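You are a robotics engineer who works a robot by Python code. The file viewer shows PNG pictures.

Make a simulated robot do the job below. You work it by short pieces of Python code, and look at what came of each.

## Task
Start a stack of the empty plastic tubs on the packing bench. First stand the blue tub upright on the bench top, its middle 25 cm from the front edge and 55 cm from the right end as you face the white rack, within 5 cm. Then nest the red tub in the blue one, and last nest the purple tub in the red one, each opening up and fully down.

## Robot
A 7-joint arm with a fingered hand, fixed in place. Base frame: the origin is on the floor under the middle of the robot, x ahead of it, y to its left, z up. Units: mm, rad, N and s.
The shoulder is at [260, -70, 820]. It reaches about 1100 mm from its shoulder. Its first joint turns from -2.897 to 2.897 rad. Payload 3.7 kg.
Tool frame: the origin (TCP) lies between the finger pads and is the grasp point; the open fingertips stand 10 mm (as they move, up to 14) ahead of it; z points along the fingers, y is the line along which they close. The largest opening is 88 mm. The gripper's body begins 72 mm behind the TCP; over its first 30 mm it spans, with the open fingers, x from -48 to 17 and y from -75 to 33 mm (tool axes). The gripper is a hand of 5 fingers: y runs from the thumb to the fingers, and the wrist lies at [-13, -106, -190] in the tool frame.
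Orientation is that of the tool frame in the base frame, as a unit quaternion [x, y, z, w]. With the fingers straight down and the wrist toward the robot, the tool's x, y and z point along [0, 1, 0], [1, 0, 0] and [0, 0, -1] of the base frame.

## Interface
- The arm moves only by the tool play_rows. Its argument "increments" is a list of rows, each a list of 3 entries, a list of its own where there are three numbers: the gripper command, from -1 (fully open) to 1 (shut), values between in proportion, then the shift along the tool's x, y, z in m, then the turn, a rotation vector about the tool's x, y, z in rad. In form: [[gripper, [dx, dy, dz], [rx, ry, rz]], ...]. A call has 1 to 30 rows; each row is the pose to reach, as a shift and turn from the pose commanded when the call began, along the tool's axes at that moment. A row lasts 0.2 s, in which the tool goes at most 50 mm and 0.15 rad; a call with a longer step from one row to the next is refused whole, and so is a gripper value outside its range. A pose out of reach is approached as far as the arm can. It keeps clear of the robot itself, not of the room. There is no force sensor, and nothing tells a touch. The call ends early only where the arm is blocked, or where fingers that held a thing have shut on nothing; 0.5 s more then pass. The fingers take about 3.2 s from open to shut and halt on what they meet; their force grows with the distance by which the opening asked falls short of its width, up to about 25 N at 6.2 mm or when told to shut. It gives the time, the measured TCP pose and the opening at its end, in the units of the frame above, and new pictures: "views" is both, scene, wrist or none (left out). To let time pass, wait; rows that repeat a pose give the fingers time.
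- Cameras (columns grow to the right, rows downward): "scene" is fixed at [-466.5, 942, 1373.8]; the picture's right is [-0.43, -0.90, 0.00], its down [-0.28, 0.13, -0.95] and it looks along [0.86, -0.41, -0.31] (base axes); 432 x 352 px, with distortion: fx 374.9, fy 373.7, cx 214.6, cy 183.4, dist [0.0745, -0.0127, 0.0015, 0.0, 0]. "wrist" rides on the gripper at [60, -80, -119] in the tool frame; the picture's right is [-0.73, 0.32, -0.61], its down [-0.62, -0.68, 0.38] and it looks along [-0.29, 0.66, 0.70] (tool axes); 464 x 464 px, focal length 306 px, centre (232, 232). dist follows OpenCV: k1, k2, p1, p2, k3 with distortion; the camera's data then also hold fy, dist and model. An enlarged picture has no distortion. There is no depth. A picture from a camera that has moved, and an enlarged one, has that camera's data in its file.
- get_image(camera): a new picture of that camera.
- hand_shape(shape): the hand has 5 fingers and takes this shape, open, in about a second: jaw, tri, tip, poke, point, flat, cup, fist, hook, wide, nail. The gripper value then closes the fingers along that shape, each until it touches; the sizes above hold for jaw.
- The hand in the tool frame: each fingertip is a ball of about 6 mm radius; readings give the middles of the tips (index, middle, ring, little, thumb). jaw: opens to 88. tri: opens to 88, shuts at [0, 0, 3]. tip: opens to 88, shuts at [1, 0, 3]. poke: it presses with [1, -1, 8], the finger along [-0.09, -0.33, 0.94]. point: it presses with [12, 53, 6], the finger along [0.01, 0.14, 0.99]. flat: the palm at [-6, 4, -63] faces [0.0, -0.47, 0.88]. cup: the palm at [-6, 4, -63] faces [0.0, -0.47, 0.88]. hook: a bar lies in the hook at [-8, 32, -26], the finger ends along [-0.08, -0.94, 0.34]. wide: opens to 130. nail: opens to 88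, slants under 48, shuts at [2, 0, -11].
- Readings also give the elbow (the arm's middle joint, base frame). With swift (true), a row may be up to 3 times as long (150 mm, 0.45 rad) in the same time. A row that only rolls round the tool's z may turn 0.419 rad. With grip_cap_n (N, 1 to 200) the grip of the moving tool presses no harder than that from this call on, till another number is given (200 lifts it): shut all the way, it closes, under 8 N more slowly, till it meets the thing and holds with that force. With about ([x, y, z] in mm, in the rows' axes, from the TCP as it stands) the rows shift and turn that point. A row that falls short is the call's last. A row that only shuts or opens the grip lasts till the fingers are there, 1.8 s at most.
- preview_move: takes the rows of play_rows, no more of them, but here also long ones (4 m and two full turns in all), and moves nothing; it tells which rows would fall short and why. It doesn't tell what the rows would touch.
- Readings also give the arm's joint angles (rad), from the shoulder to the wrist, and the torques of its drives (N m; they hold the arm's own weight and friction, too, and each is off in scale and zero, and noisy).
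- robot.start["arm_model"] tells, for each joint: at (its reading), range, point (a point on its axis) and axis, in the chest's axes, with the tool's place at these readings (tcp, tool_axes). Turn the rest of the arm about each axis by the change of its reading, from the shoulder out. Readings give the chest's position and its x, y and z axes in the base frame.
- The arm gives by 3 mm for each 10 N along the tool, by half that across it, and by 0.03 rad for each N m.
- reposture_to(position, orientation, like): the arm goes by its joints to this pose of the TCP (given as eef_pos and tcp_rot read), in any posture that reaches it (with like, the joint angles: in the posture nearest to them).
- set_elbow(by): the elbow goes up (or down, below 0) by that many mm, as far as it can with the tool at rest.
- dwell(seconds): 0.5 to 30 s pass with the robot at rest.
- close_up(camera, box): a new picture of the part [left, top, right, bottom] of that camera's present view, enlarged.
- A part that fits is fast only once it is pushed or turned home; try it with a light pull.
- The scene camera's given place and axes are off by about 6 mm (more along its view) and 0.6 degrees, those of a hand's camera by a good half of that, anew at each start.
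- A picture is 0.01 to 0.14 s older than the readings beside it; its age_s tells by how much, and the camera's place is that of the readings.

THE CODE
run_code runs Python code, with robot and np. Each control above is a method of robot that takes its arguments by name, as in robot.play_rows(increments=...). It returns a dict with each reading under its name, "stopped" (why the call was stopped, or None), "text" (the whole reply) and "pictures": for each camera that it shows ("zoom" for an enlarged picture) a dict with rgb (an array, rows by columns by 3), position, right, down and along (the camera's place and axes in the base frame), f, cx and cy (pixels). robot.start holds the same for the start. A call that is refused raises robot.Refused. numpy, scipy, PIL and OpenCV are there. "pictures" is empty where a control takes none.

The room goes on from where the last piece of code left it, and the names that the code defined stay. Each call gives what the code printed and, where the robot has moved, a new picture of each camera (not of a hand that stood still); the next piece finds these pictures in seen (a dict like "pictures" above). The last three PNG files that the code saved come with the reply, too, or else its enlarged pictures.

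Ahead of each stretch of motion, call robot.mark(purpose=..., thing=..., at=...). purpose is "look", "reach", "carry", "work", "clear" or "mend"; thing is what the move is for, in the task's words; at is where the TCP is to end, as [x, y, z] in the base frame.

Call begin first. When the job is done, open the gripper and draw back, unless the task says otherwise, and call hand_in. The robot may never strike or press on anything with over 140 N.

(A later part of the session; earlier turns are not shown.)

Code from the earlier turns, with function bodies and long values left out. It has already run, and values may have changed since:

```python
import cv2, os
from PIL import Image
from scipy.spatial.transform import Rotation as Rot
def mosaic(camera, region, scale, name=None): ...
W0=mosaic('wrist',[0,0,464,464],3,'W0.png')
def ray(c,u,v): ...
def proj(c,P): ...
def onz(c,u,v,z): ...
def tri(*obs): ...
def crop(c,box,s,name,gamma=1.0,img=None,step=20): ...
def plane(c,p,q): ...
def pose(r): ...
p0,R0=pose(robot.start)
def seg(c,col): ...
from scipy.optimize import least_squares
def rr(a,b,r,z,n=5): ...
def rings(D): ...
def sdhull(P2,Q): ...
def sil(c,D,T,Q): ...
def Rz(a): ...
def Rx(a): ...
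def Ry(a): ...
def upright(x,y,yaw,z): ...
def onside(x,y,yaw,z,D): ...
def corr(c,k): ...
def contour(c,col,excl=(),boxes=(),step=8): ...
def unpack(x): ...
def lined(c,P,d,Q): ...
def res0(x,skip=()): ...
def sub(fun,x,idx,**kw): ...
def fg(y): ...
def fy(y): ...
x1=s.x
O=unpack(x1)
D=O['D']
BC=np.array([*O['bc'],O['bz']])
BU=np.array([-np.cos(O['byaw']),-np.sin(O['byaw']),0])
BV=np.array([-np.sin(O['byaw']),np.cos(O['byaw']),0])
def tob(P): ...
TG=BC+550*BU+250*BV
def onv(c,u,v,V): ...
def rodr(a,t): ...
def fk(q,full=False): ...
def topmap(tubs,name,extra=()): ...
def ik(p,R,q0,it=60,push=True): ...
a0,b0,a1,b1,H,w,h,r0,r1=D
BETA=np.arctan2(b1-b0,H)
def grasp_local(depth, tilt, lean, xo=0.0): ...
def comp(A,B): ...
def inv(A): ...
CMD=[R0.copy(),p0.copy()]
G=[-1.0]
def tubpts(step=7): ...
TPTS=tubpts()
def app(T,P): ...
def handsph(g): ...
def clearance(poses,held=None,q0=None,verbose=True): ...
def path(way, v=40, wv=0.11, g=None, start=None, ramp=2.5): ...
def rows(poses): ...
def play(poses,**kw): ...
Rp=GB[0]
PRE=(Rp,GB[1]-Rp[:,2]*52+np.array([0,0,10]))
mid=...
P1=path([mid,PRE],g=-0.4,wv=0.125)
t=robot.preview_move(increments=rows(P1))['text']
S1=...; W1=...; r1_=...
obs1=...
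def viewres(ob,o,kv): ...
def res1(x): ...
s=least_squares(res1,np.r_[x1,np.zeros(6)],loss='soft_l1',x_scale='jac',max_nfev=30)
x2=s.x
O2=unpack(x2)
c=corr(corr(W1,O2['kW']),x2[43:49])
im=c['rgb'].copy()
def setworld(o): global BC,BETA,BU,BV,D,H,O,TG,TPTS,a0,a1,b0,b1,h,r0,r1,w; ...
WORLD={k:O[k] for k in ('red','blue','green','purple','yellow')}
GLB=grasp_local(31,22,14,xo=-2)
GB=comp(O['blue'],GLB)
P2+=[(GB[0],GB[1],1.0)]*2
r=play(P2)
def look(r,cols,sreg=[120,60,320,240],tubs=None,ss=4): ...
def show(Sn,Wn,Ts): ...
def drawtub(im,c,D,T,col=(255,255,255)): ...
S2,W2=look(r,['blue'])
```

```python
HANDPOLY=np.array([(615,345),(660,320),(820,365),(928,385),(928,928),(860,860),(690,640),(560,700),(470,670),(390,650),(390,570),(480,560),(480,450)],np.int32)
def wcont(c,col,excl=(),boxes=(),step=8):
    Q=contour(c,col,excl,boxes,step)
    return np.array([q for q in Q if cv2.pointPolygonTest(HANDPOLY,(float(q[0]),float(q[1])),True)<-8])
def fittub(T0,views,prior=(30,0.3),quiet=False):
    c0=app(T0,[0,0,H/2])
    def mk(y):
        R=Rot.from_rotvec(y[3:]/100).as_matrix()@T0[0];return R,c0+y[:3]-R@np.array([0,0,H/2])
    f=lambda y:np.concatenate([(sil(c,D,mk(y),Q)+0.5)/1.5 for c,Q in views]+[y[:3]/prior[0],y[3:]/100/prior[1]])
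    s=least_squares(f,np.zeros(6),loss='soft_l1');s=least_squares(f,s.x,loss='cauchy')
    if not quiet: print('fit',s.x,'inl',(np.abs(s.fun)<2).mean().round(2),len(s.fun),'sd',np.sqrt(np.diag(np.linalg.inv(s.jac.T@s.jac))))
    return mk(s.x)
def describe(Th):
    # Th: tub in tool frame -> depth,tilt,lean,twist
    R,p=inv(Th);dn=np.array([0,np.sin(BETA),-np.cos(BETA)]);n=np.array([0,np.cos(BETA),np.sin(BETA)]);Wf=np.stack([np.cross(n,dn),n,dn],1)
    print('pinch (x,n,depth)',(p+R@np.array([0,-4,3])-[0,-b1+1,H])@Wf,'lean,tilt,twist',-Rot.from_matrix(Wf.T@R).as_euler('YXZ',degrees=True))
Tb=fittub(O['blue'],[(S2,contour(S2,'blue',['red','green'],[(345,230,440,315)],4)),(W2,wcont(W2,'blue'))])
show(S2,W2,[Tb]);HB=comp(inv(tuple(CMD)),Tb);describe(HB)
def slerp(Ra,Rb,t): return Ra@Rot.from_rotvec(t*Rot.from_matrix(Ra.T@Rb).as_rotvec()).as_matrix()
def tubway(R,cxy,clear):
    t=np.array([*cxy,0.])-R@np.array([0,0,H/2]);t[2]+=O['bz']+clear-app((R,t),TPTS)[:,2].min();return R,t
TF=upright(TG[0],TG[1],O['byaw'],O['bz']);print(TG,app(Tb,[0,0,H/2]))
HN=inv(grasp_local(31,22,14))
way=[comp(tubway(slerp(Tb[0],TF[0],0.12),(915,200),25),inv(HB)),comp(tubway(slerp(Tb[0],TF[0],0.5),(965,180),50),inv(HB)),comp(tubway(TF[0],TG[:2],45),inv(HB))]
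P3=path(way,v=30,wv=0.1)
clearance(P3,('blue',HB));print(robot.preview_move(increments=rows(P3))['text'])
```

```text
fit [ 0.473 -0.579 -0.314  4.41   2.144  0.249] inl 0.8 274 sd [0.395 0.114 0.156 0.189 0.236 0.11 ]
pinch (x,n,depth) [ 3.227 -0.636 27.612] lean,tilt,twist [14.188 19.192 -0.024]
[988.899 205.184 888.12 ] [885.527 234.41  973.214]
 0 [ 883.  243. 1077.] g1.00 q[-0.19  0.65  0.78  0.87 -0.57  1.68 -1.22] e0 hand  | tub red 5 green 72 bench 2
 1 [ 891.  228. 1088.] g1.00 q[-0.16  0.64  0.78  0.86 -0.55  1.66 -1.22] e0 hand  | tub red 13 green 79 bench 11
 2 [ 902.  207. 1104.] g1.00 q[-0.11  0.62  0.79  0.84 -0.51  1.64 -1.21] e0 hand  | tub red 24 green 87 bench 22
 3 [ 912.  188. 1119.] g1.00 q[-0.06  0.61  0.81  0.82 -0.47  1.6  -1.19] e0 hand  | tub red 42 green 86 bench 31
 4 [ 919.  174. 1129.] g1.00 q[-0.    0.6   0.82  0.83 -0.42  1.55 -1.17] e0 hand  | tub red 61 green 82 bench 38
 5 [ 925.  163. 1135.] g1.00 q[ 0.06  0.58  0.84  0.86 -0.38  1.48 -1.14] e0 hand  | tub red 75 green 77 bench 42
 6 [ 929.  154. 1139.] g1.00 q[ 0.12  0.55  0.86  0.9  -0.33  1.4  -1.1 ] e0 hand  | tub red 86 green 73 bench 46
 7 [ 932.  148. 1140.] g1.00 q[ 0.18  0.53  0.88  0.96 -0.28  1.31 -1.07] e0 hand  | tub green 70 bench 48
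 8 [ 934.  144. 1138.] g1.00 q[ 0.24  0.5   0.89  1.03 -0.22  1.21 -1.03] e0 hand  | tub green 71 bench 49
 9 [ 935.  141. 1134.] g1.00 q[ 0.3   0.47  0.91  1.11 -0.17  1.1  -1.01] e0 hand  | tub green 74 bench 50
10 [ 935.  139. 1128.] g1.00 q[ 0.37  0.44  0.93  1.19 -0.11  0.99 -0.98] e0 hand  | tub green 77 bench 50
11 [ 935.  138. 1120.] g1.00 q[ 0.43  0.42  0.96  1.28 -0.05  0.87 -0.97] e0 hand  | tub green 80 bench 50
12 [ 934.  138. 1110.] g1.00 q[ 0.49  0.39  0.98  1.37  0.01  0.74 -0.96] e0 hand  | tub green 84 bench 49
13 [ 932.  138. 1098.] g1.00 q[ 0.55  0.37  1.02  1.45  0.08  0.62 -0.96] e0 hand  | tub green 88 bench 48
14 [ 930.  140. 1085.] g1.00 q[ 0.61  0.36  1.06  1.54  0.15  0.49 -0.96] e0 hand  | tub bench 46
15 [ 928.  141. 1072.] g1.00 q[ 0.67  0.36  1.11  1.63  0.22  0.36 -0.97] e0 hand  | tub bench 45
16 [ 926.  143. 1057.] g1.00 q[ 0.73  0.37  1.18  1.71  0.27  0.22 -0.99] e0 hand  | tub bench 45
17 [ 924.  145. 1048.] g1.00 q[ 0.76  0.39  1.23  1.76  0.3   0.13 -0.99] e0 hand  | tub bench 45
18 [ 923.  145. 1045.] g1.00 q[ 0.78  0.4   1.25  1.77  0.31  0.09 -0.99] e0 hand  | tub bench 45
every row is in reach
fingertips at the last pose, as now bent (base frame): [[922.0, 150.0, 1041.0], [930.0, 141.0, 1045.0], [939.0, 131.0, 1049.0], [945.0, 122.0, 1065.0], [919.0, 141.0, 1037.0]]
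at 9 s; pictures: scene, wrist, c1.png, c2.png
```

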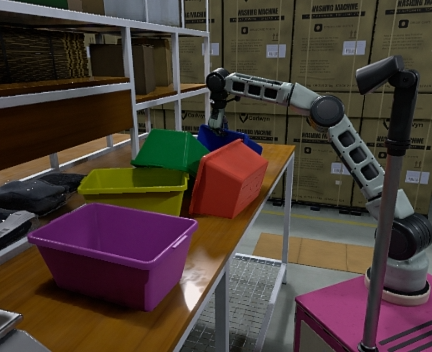

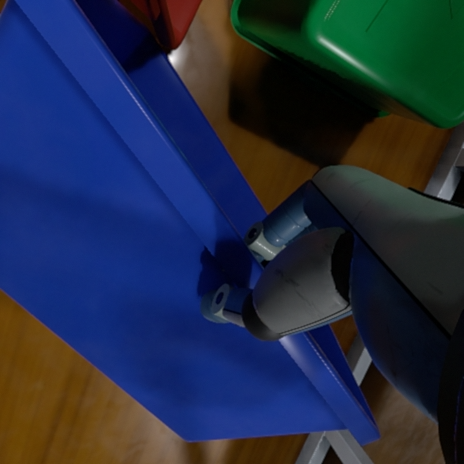

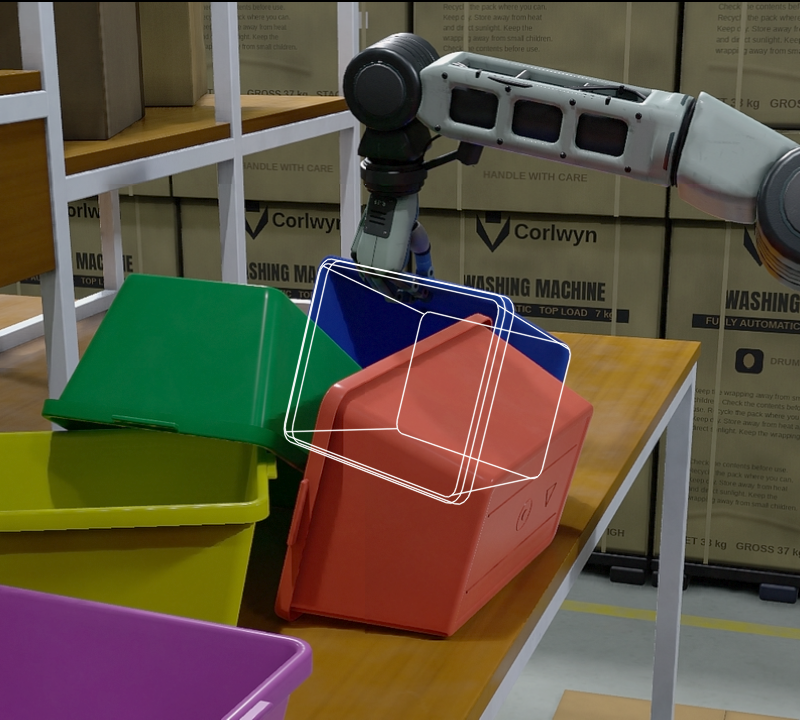

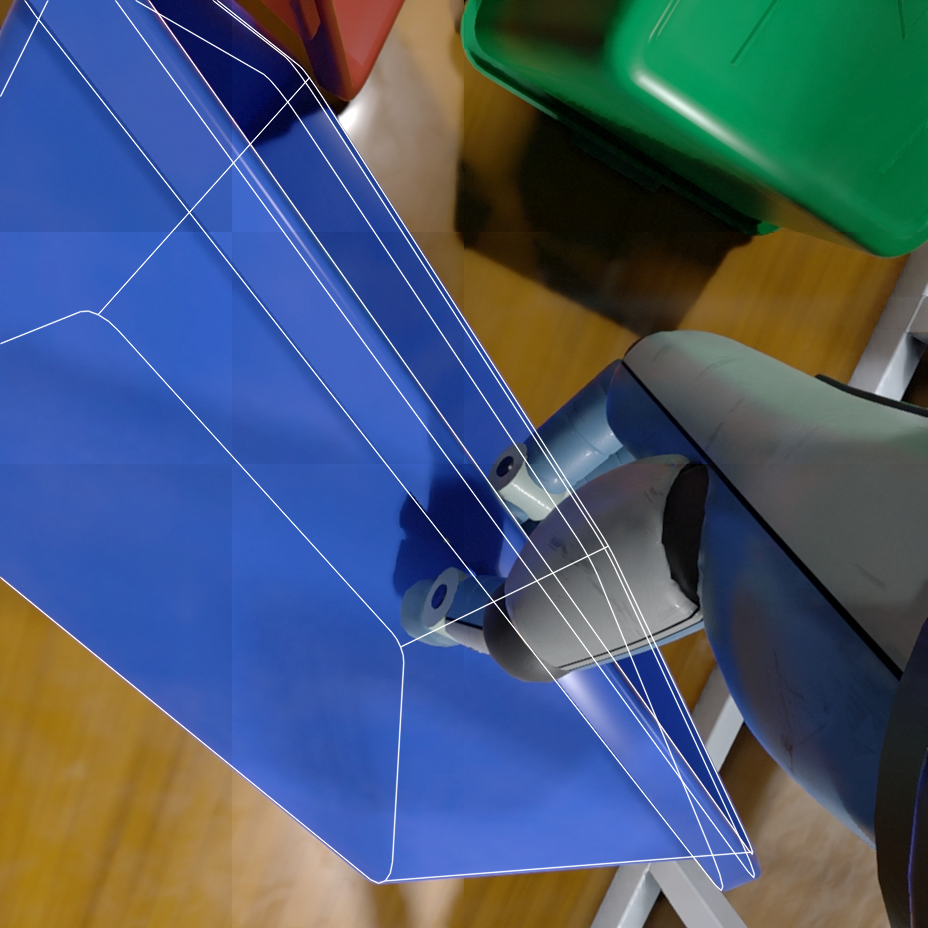

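```python
TF=upright(TG[0],TG[1],np.radians(-26),O['bz'])
way=[comp(tubway(slerp(Tb[0],TF[0],0.08),(918,200),22),inv(HB)),comp(tubway(slerp(Tb[0],TF[0],0.5),(968,178),50),inv(HB)),comp(tubway(TF[0],TG[:2],48),inv(HB))]
P3=path(way,v=30,wv=0.09,ramp=3)
clearance(P3[::3]+P3[-1:],('blue',HB));t=robot.preview_move(increments=rows(P3))['text'];print(t)
if t.startswith('every row'):
    robot.mark(purpose='carry',thing='blue tub',at=comp(TF,inv(HB))[1].tolist())
    r=play(P3)
    S3,W3=look(r,[],tubs=[comp(tuple(CMD),HB)])
```

```text
0 [ 883.  244. 1075.] g1.00 q[-0.2   0.65  0.77  0.87 -0.58  1.69 -1.22] e0 hand  | tub red 7 green 73 bench 1
 1 [ 920.  192. 1110.] g1.00 q[-0.11  0.67  0.8   0.74 -0.51  1.69 -1.28] e0 hand  | tub red 43 bench 28
 2 [ 942.  154. 1132.] g1.00 q[ 0.05  0.65  0.86  0.75 -0.36  1.56 -1.23] e0 hand  | tub red 80 green 90 bench 43
 3 [ 949.  136. 1132.] g1.00 q[ 0.24  0.6   0.95  0.92 -0.19  1.33 -1.17] e0 hand  | tub green 74 bench 49
 4 [ 951.  128. 1115.] g1.00 q[ 0.45  0.55  1.05  1.15 -0.01  1.03 -1.16] e0 hand  | tub green 77 bench 51
 5 [ 949.  126. 1083.] g1.00 q[ 0.65  0.56  1.19  1.4   0.18  0.71 -1.21] e0 hand  | tub green 82 bench 49
 6 [ 946.  127. 1050.] g1.00 q[ 0.79  0.63  1.33  1.58  0.31  0.44 -1.3 ] e0 hand  | tub green 88 bench 48
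 7 [ 946.  127. 1048.] g1.00 q[ 0.8   0.64  1.35  1.6   0.31  0.41 -1.31] e0 hand  | tub green 89 bench 48
every row is in reach
fingertips at the last pose, as now bent (base frame): [[944.0, 132.0, 1044.0], [954.0, 125.0, 1048.0], [966.0, 118.0, 1052.0], [974.0, 112.0, 1068.0], [944.0, 122.0, 1040.0]]
time_s: 14.5
eef_pos: [946.6, 129.0, 1046.6]
tcp_rot: [0.206, 0.936, 0.222, 0.177]
grip_width: 0.2
shape: jaw
fingertips: [[4.6, 2.2, 2.4], [-8.1, 1.6, 2.9], [-23.2, 0.6, -0.4], [-36.3, 6.3, -10.5], [-0.2, -6.9, 2.7]]
joint angles: [0.792, 0.642, 1.347, 1.595, 0.302, 0.417, -1.295]
joint torques: [-0.15, -20.6, 8.76, -9.56, 0.78, -0.84, 0.01]
elbow: [489.5, -241.3, 1188.3]
joints allow a turn about the tool's z of: [0.873, -2.618]
chest position: [261.2, -0.9, 818.9]
chest axes: [[1.0, 0.0, -0.0013], [0.0, 1.0, 0.0005], [0.0013, -0.0005, 1.0]]
stopped None err [ 0.463  1.815 -0.946] [-0.002  0.002  0.002]
at 15 s; pictures: scene, wrist, c1.png, c2.png
```

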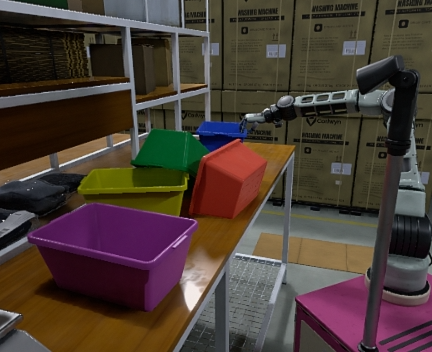

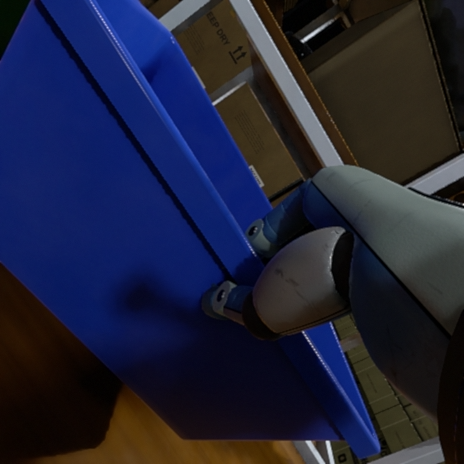

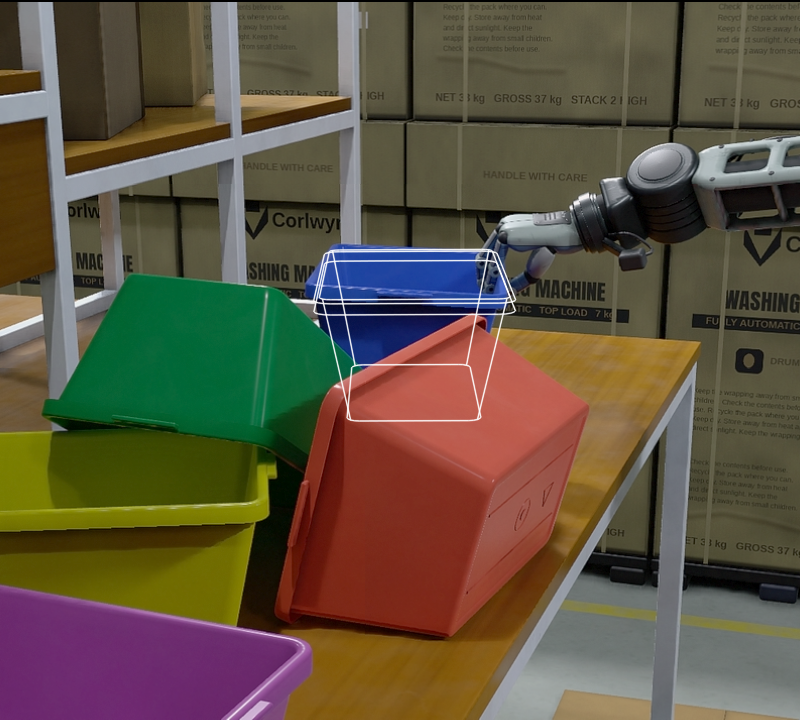

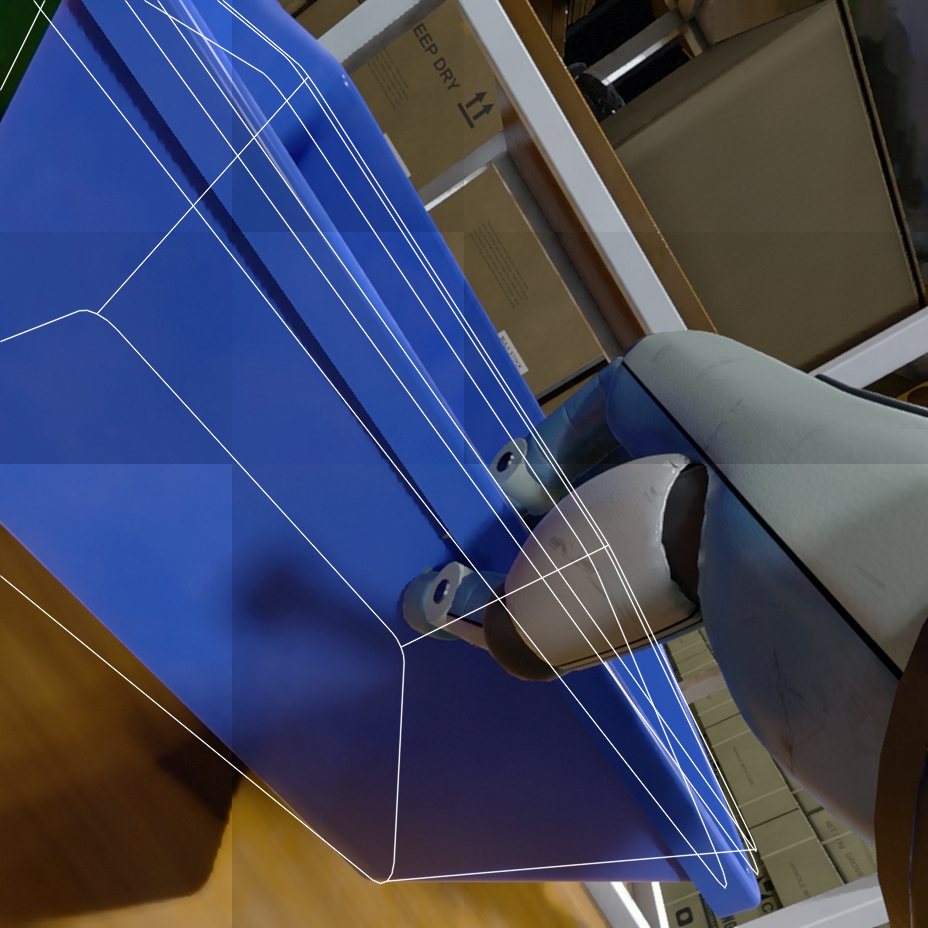

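```python
Tb=fittub(comp(tuple(CMD),HB),[(S3,contour(S3,'blue',['red','green'],[(470,230,530,295)],3)),(W3,wcont(W3,'blue'))])
Tr=fittub(WORLD['red'],[(S3,contour(S3,'red',boxes=[(260,470,312,610)]))],prior=(5,0.1))
print('red',Tr[1]-WORLD['red'][1],Rot.from_matrix(Tr[0]@WORLD['red'][0].T).as_rotvec())
show(S3,W3,[Tb,Tr,WORLD['green'],WORLD['yellow']]);HB=comp(inv(tuple(CMD)),Tb);describe(HB)
print(Tb[1],Rot.from_matrix(Tb[0]).as_euler('ZYX',degrees=True),tob(Tb[1]))
```

```text
fit [ 1.401  2.263  4.939  5.914  0.293 -6.13 ] inl 0.63 354 sd [0.144 0.123 0.095 0.113 0.152 0.175]
fit [-2.415  3.754  0.943  0.544 -0.428  2.582] inl 0.98 104 sd [2.283 1.267 0.895 0.478 0.402 0.349]
red [-1.293  2.542  0.506] [ 0.005 -0.004  0.026]
pinch (x,n,depth) [-1.116 -1.439 27.631] lean,tilt,twist [13.699 17.213  4.569]
[990.225 211.416 941.176] [-29.469   1.726   2.921] [553.457 255.352  53.057]
at 15 s; pictures: c1.png, c2.png
```

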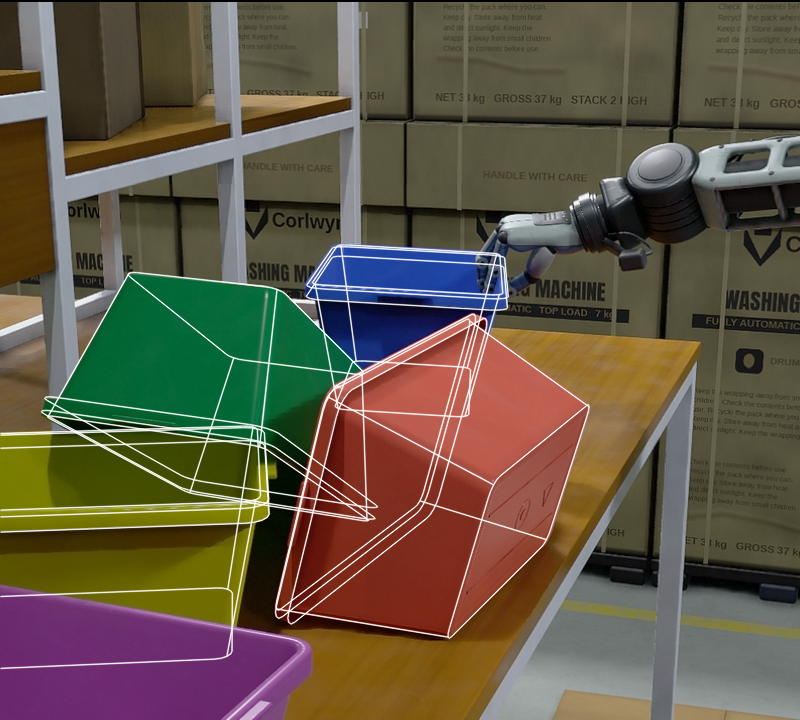

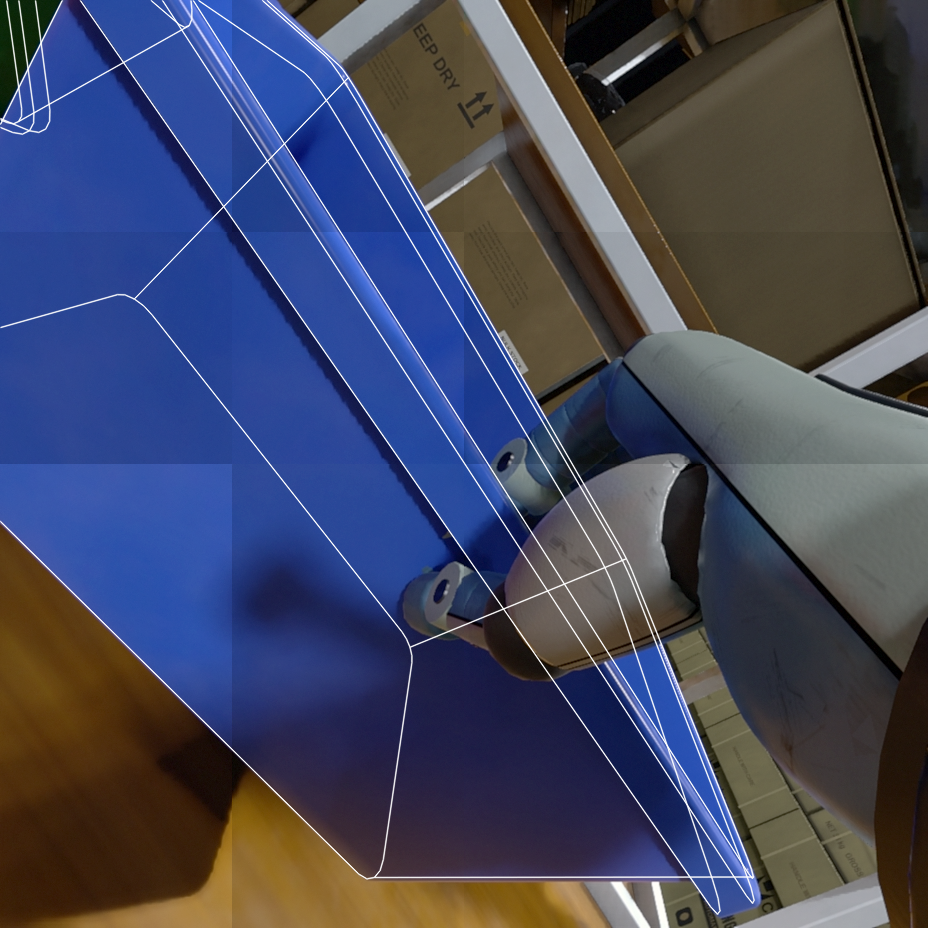

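```python
WORLD['red']=Tr
TF=upright(TG[0],TG[1],np.radians(-29.5),O['bz']-0.5)
PL=comp(TF,inv(HB))
P4=path([PL],v=14,ramp=2.5)
clearance(P4[-1:],('blue',HB))
robot.mark(purpose='carry',thing='blue tub',at=PL[1].tolist())
r=play(P4)
S4,W4=look(r,[])
Tb=fittub(comp(tuple(CMD),HB),[(S4,contour(S4,'blue',['red','green'],[(470,230,530,335)],3)),(W4,wcont(W4,'blue'))])
show(S4,W4,[Tb]);describe(comp(inv(tuple(CMD)),Tb))
print(Tb[1],Rot.from_matrix(Tb[0]).as_euler('ZYX',degrees=True),tob(Tb[1]))
```

```text
0 [945. 127. 999.] g1.00 q[ 0.78  0.67  1.31  1.67  0.27  0.35 -1.33] e0 hand  | tub green 85 bench -0
time_s: 16.2
eef_pos: [945.0, 127.5, 999.3]
tcp_rot: [0.201, 0.942, 0.195, 0.182]
grip_width: 0.2
shape: jaw
fingertips: [[4.6, 2.2, 2.4], [-8.1, 1.6, 2.9], [-23.2, 0.6, -0.4], [-36.3, 6.3, -10.5], [-0.2, -6.9, 2.7]]
joint angles: [0.778, 0.661, 1.316, 1.663, 0.267, 0.356, -1.325]
joint torques: [0.01, -21.06, 8.75, -9.61, 0.52, -0.69, 0.02]
elbow: [496.9, -247.4, 1180.4]
joints allow a turn about the tool's z of: [1.047, -2.618]
chest position: [261.2, -0.9, 818.9]
chest axes: [[1.0, 0.0, -0.0013], [0.0, 1.0, 0.0005], [0.0013, -0.0005, 1.0]]
stopped None err [0.293 0.118 0.563] [0.    0.004 0.002]
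fit [-0.27   1.138  1.19   0.342 -0.22   1.736] inl 0.66 307 sd [0.159 0.124 0.094 0.109 0.151 0.182]
pinch (x,n,depth) [-0.316 -2.3   28.297] lean,tilt,twist [14.147 16.751  3.633]
[988.775 206.553 888.811] [-28.505  -0.015   0.232] [551.054 250.882   0.691]
at 16 s; pictures: scene, wrist, c1.png, c2.png
```

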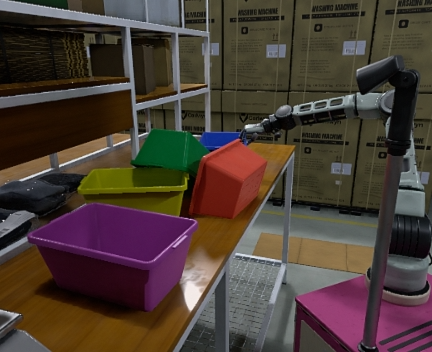

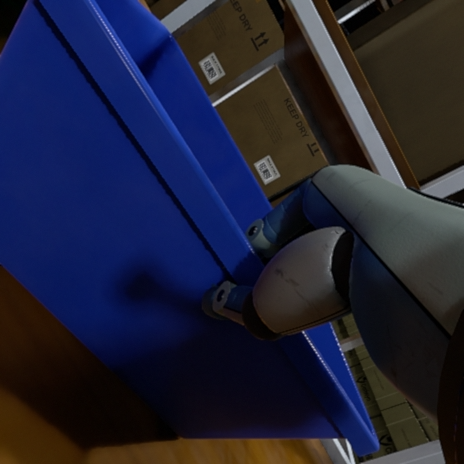

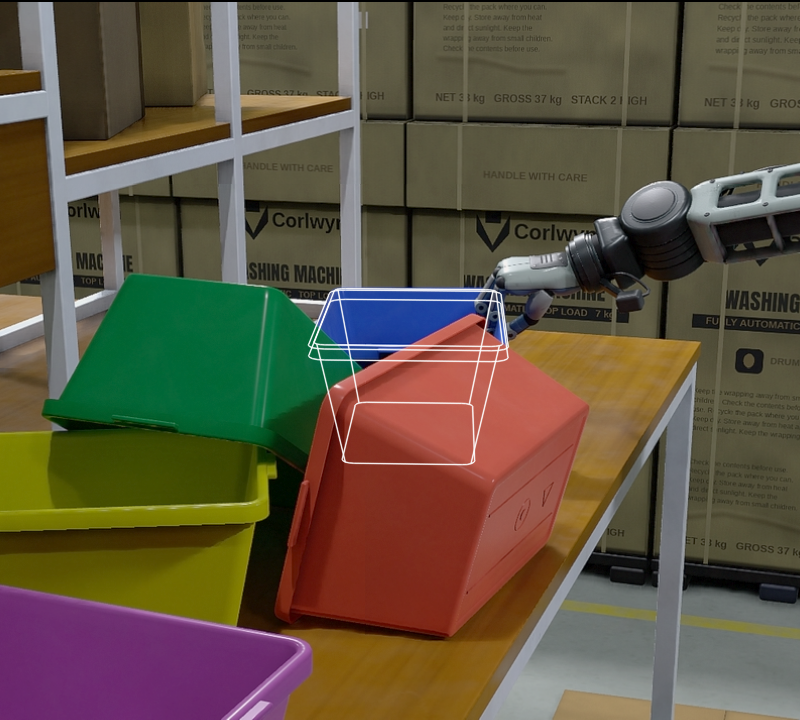

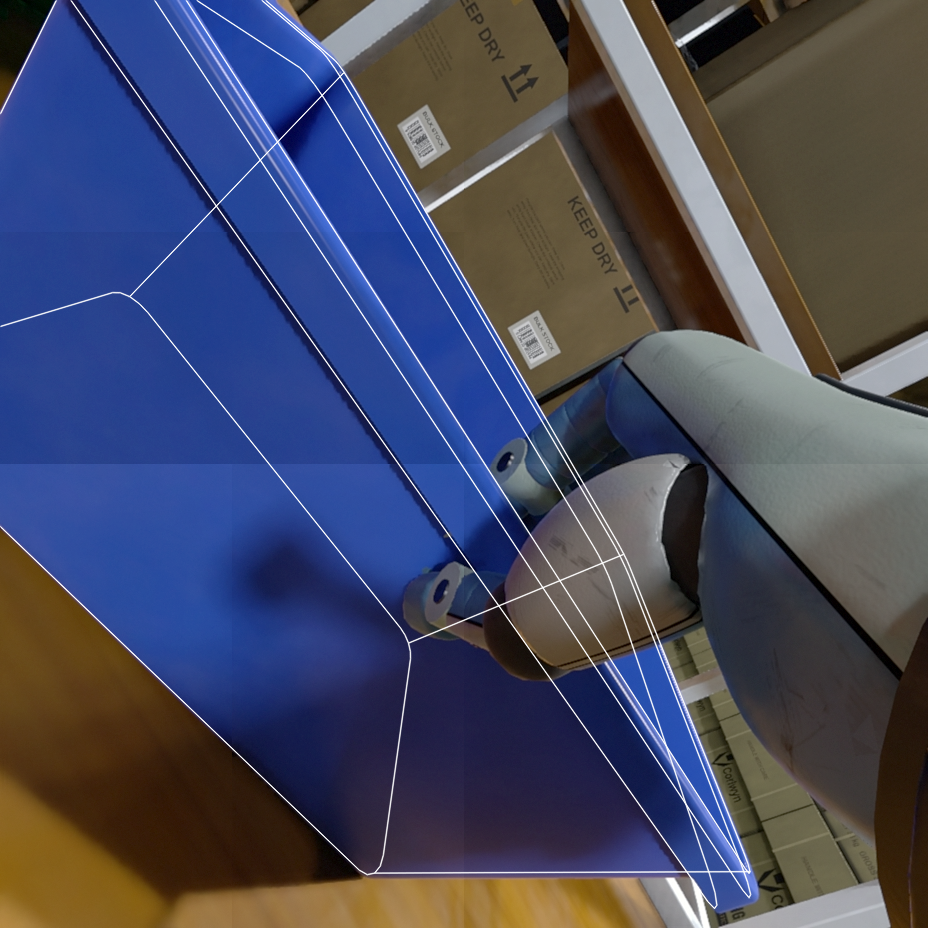

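```python
WORLD['blue']=upright(Tb[1][0],Tb[1][1],np.radians(-28.7),O['bz'])
def grasp2(depth,tilt,lean,twist=3.5,xo=0.):
    dn=np.array([0,np.sin(BETA),-np.cos(BETA)]);n=np.array([0,np.cos(BETA),np.sin(BETA)]);Wf=np.stack([np.cross(n,dn),n,dn],1)
    R=Wf@Rot.from_euler('YXZ',[-lean,-tilt,-twist],degrees=True).as_matrix()
    return R,np.array([xo,-b1+1,H])+dn*depth-R@np.array([0,-2.5,3])
cur=tuple(CMD)
GLR=grasp2(25,18,12);GR=comp(WORLD['red'],GLR)
PRE=(GR[0],GR[1]-GR[0][:,2]*48+np.array([0,0,6]))
UP=(slerp(cur[0],GR[0],0.12),cur[1]+np.array([-10,-16,75.]))
G[0]=-0.1
P5=[(cur[0],cur[1],-0.1)]+path([UP],v=30,g=-0.35,ramp=2)
G[0]=-0.35
P6=path([(slerp(UP[0],GR[0],0.55),np.array([780,265,1160.])),PRE],start=UP,v=42,wv=0.125)
G[0]=1.
clearance(P5+P6+[(*GR,-0.2)]);print(robot.preview_move(increments=rows(P5+P6+[(*GR,-0.2)]))['text'])
```

```text
0 [945. 127. 999.] g-0.10 q[ 0.78  0.67  1.31  1.67  0.27  0.35 -1.33] e0 hand blue 16
 1 [ 944.  125. 1008.] g-0.15 q[ 0.78  0.64  1.3   1.65  0.27  0.38 -1.31] e0 hand blue 16
 2 [ 941.  121. 1027.] g-0.20 q[ 0.76  0.58  1.26  1.6   0.27  0.46 -1.25] e0 hand blue 17
 3 [ 938.  117. 1049.] g-0.25 q[ 0.73  0.52  1.21  1.55  0.26  0.54 -1.19] e0 hand blue 28
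 4 [ 936.  113. 1067.] g-0.30 q[ 0.71  0.49  1.16  1.5   0.25  0.61 -1.14] e0 hand blue 43
 5 [ 935.  111. 1074.] g-0.35 q[ 0.7   0.48  1.15  1.49  0.24  0.64 -1.12] e0 hand blue 50
 6 [ 927.  119. 1080.] g-0.35 q[ 0.67  0.44  1.12  1.47  0.22  0.67 -1.07] e0 hand blue 54
 7 [ 909.  137. 1094.] g-0.35 q[ 0.59  0.39  1.05  1.44  0.18  0.75 -0.96] e0 hand blue 64
 8 [ 885.  162. 1112.] g-0.35 q[ 0.46  0.33  0.96  1.39  0.09  0.86 -0.81] e0 hand 
 9 [ 859.  187. 1129.] g-0.35 q[ 0.33  0.32  0.89  1.32 -0.01  1.   -0.65] e0 hand 
10 [ 833.  213. 1144.] g-0.35 q[ 0.2   0.32  0.85  1.24 -0.11  1.14 -0.51] e0 hand 
11 [ 806.  240. 1154.] g-0.35 q[ 0.07  0.34  0.82  1.16 -0.21  1.29 -0.38] e0 hand 
12 [ 778.  267. 1160.] g-0.35 q[-0.05  0.37  0.8   1.08 -0.28  1.44 -0.27] e0 hand 
13 [ 749.  295. 1160.] g-0.35 q[-0.17  0.4   0.79  1.02 -0.34  1.57 -0.18] e0 hand 
14 [ 720.  322. 1155.] g-0.35 q[-0.27  0.44  0.77  0.98 -0.38  1.67 -0.08] e0 hand 
15 [ 692.  348. 1147.] g-0.35 q[-0.37  0.48  0.76  0.95 -0.4   1.77  0.  ] e0 hand red 62 green 67
16 [ 664.  374. 1136.] g-0.35 q[-0.46  0.52  0.75  0.92 -0.41  1.85  0.08] e0 hand red 49 green 46
17 [ 637.  399. 1124.] g-0.35 q[-0.54  0.56  0.75  0.89 -0.41  1.92  0.17] e0 hand red 37 green 28
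18 [ 619.  416. 1115.] g-0.35 q[-0.59  0.59  0.74  0.87 -0.41  1.96  0.22] e0 hand red 31 green 17
19 [ 612.  422. 1112.] g-0.35 q[-0.61  0.6   0.74  0.86 -0.4   1.97  0.24] e0 hand red 29 green 11
20 [ 592.  393. 1073.] g-0.20 q[-0.48  0.49  0.77  1.15 -0.33  1.8   0.26] e0 hand red 17 green 25
every row is in reach
fingertips at the last pose, as now bent (base frame): [[588.0, 395.0, 1069.0], [598.0, 387.0, 1069.0], [611.0, 379.0, 1073.0], [628.0, 381.0, 1077.0], [588.0, 388.0, 1076.0]]
at 16 s; pictures: scene, wrist
```

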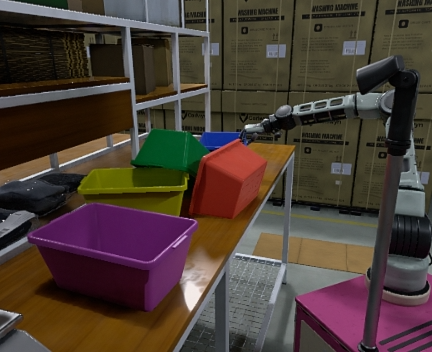

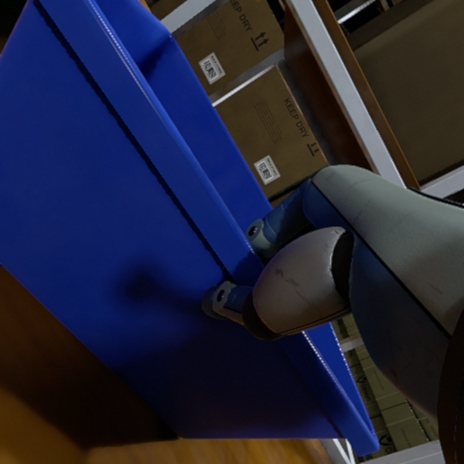

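```python
robot.mark(purpose='clear',thing='blue tub',at=UP[1].tolist())
r=play(P5)
S5,W5=look(r,['blue','red']);r5_=r
GLR=grasp2(25,22,10);GR=comp(WORLD['red'],GLR)
PRE=(GR[0],GR[1]-GR[0][:,2]*30+np.array([0,0,18]))
P6=path([(slerp(UP[0],GR[0],0.6),np.array([765,272,1160.])),PRE],v=42,wv=0.125)
clearance(P6[-7:]+[(*GR,-0.2)])
```

```text
time_s: 19.0
eef_pos: [934.8, 112.9, 1073.1]
tcp_rot: [0.22, 0.956, 0.125, 0.15]
grip_width: 56.6
shape: jaw
fingertips: [[4.6, 35.2, 2.4], [-9.5, 35.5, 2.6], [-23.0, 34.8, 1.9], [-35.3, 34.9, -9.5], [0.0, -36.0, 2.3]]
joint angles: [0.698, 0.475, 1.155, 1.485, 0.232, 0.639, -1.114]
joint torques: [0.34, -18.77, 5.81, -9.91, 0.57, -0.44, -0.01]
elbow: [459.4, -187.3, 1225.7]
joints allow a turn about the tool's z of: [0.873, -1.745]
chest position: [261.1, -0.9, 818.9]
chest axes: [[1.0, 0.0, -0.0012], [0.0, 1.0, 0.0004], [0.0012, -0.0004, 1.0]]
stopped None err [ 0.093  1.518 -0.637] [-0.     0.003 -0.001]
 0 [ 746.  289. 1160.] g-0.35 q[-0.1   0.38  0.85  1.08 -0.33  1.52 -0.15] e0 hand 
 1 [ 716.  315. 1156.] g-0.35 q[-0.2   0.41  0.84  1.04 -0.36  1.62 -0.06] e0 hand red 69
 2 [ 687.  340. 1148.] g-0.35 q[-0.29  0.43  0.83  1.02 -0.38  1.7   0.03] e0 hand red 57
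 3 [ 658.  364. 1137.] g-0.35 q[-0.37  0.46  0.82  1.01 -0.39  1.76  0.12] e0 hand red 43 green 57
 4 [ 630.  388. 1125.] g-0.35 q[-0.44  0.5   0.82  1.   -0.39  1.82  0.21] e0 hand red 29 green 41
 5 [ 611.  404. 1117.] g-0.35 q[-0.49  0.52  0.81  0.99 -0.39  1.85  0.26] e0 hand red 20 green 33
 6 [ 605.  409. 1114.] g-0.35 q[-0.51  0.53  0.81  0.99 -0.39  1.86  0.28] e0 hand red 17 green 27
 7 [ 592.  393. 1074.] g-0.20 q[-0.42  0.46  0.83  1.2  -0.34  1.72  0.29] e0 hand red 17 green 29
at 19 s; pictures: scene, wrist, c1.png, c2.png
```

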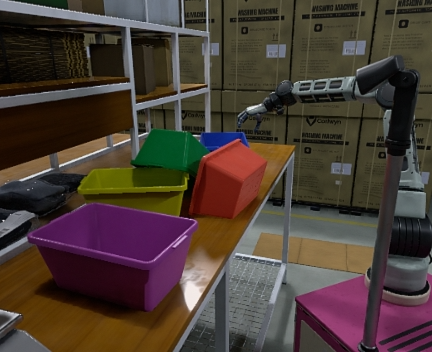

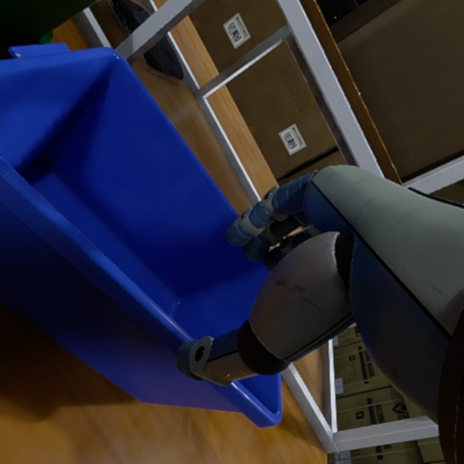

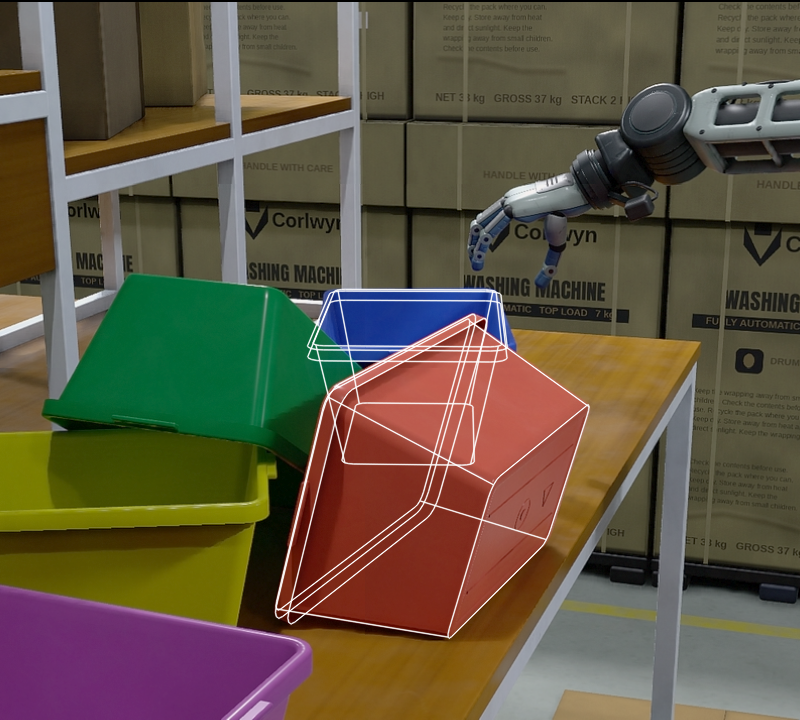

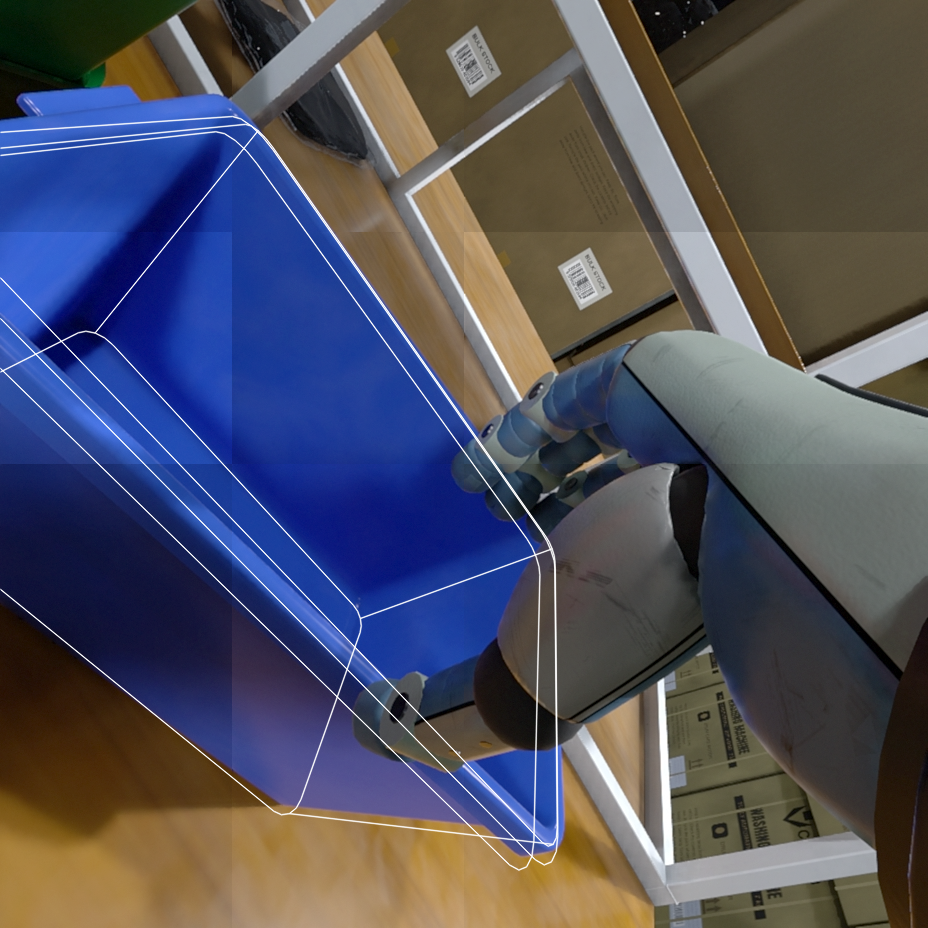

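```python
Tb=fittub(WORLD['blue'],[(S5,contour(S5,'blue',['red','green'],[],3)),(W5,wcont(W5,'blue',boxes=[(10,80,150,125),(440,330,700,760)]))])
print(Tb[1],Rot.from_matrix(Tb[0]).as_euler('ZYX',degrees=True),tob(Tb[1]))
print('rack corner / right end',tob(onz(W5,655,905,O['bz'])),tob(onz(W5,655,926,O['bz'])))
cb=app(Tb,[0,0,H*.7]);WORLD['blue']=upright(cb[0],cb[1],Rot.from_matrix(Tb[0]).as_euler('ZYX')[0],O['bz'])
t=robot.preview_move(increments=rows(P6+[(*GR,-0.2)]))['text'];print(t)
if t.startswith('every row'):
    robot.mark(purpose='reach',thing='red tub',at=GR[1].tolist())
    r=play(P6)
    S6,W6=look(r,['red','blue','green','yellow'])
```

```text
fit [-5.576  0.777  1.459 -0.115  0.21   5.499] inl 0.68 263 sd [0.21  0.208 0.136 0.158 0.219 0.252]
[983.06  207.249 889.579] [-25.549   0.077  -0.114] [555.595 247.343   1.459]
rack corner / right end [  3.132 511.629   0.   ] [  4.139 488.919   0.   ]
every row is in reach
fingertips at the last pose, as now bent (base frame): [[604.0, 414.0, 1047.0], [615.0, 405.0, 1047.0], [627.0, 397.0, 1049.0], [640.0, 396.0, 1058.0], [574.0, 371.0, 1096.0]]
time_s: 22.9
eef_pos: [603.9, 410.4, 1113.6]
tcp_rot: [0.314, 0.877, -0.347, -0.105]
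grip_width: 57.1
shape: jaw
fingertips: [[4.6, 35.2, 2.4], [-9.5, 35.5, 2.6], [-23.0, 35.7, 1.4], [-35.3, 34.9, -9.5], [0.0, -36.0, 2.3]]
joint angles: [-0.524, 0.515, 0.777, 0.991, -0.367, 1.855, 0.269]
joint torques: [0.19, -22.9, 3.73, -8.53, 0.12, 0.03, -0.09]
elbow: [468.3, 83.9, 1211.8]
joints allow a turn about the tool's z of: [0.698, -1.222]
chest position: [260.0, 0.6, 819.3]
chest axes: [[1.0, 0.0001, -0.0011], [-0.0001, 1.0, -0.0005], [0.0011, 0.0005, 1.0]]
stopped None err [-0.685  1.136 -0.154] [-0.    -0.     0.004]
at 23 s; pictures: scene, wrist, c1.png, c2.png
```

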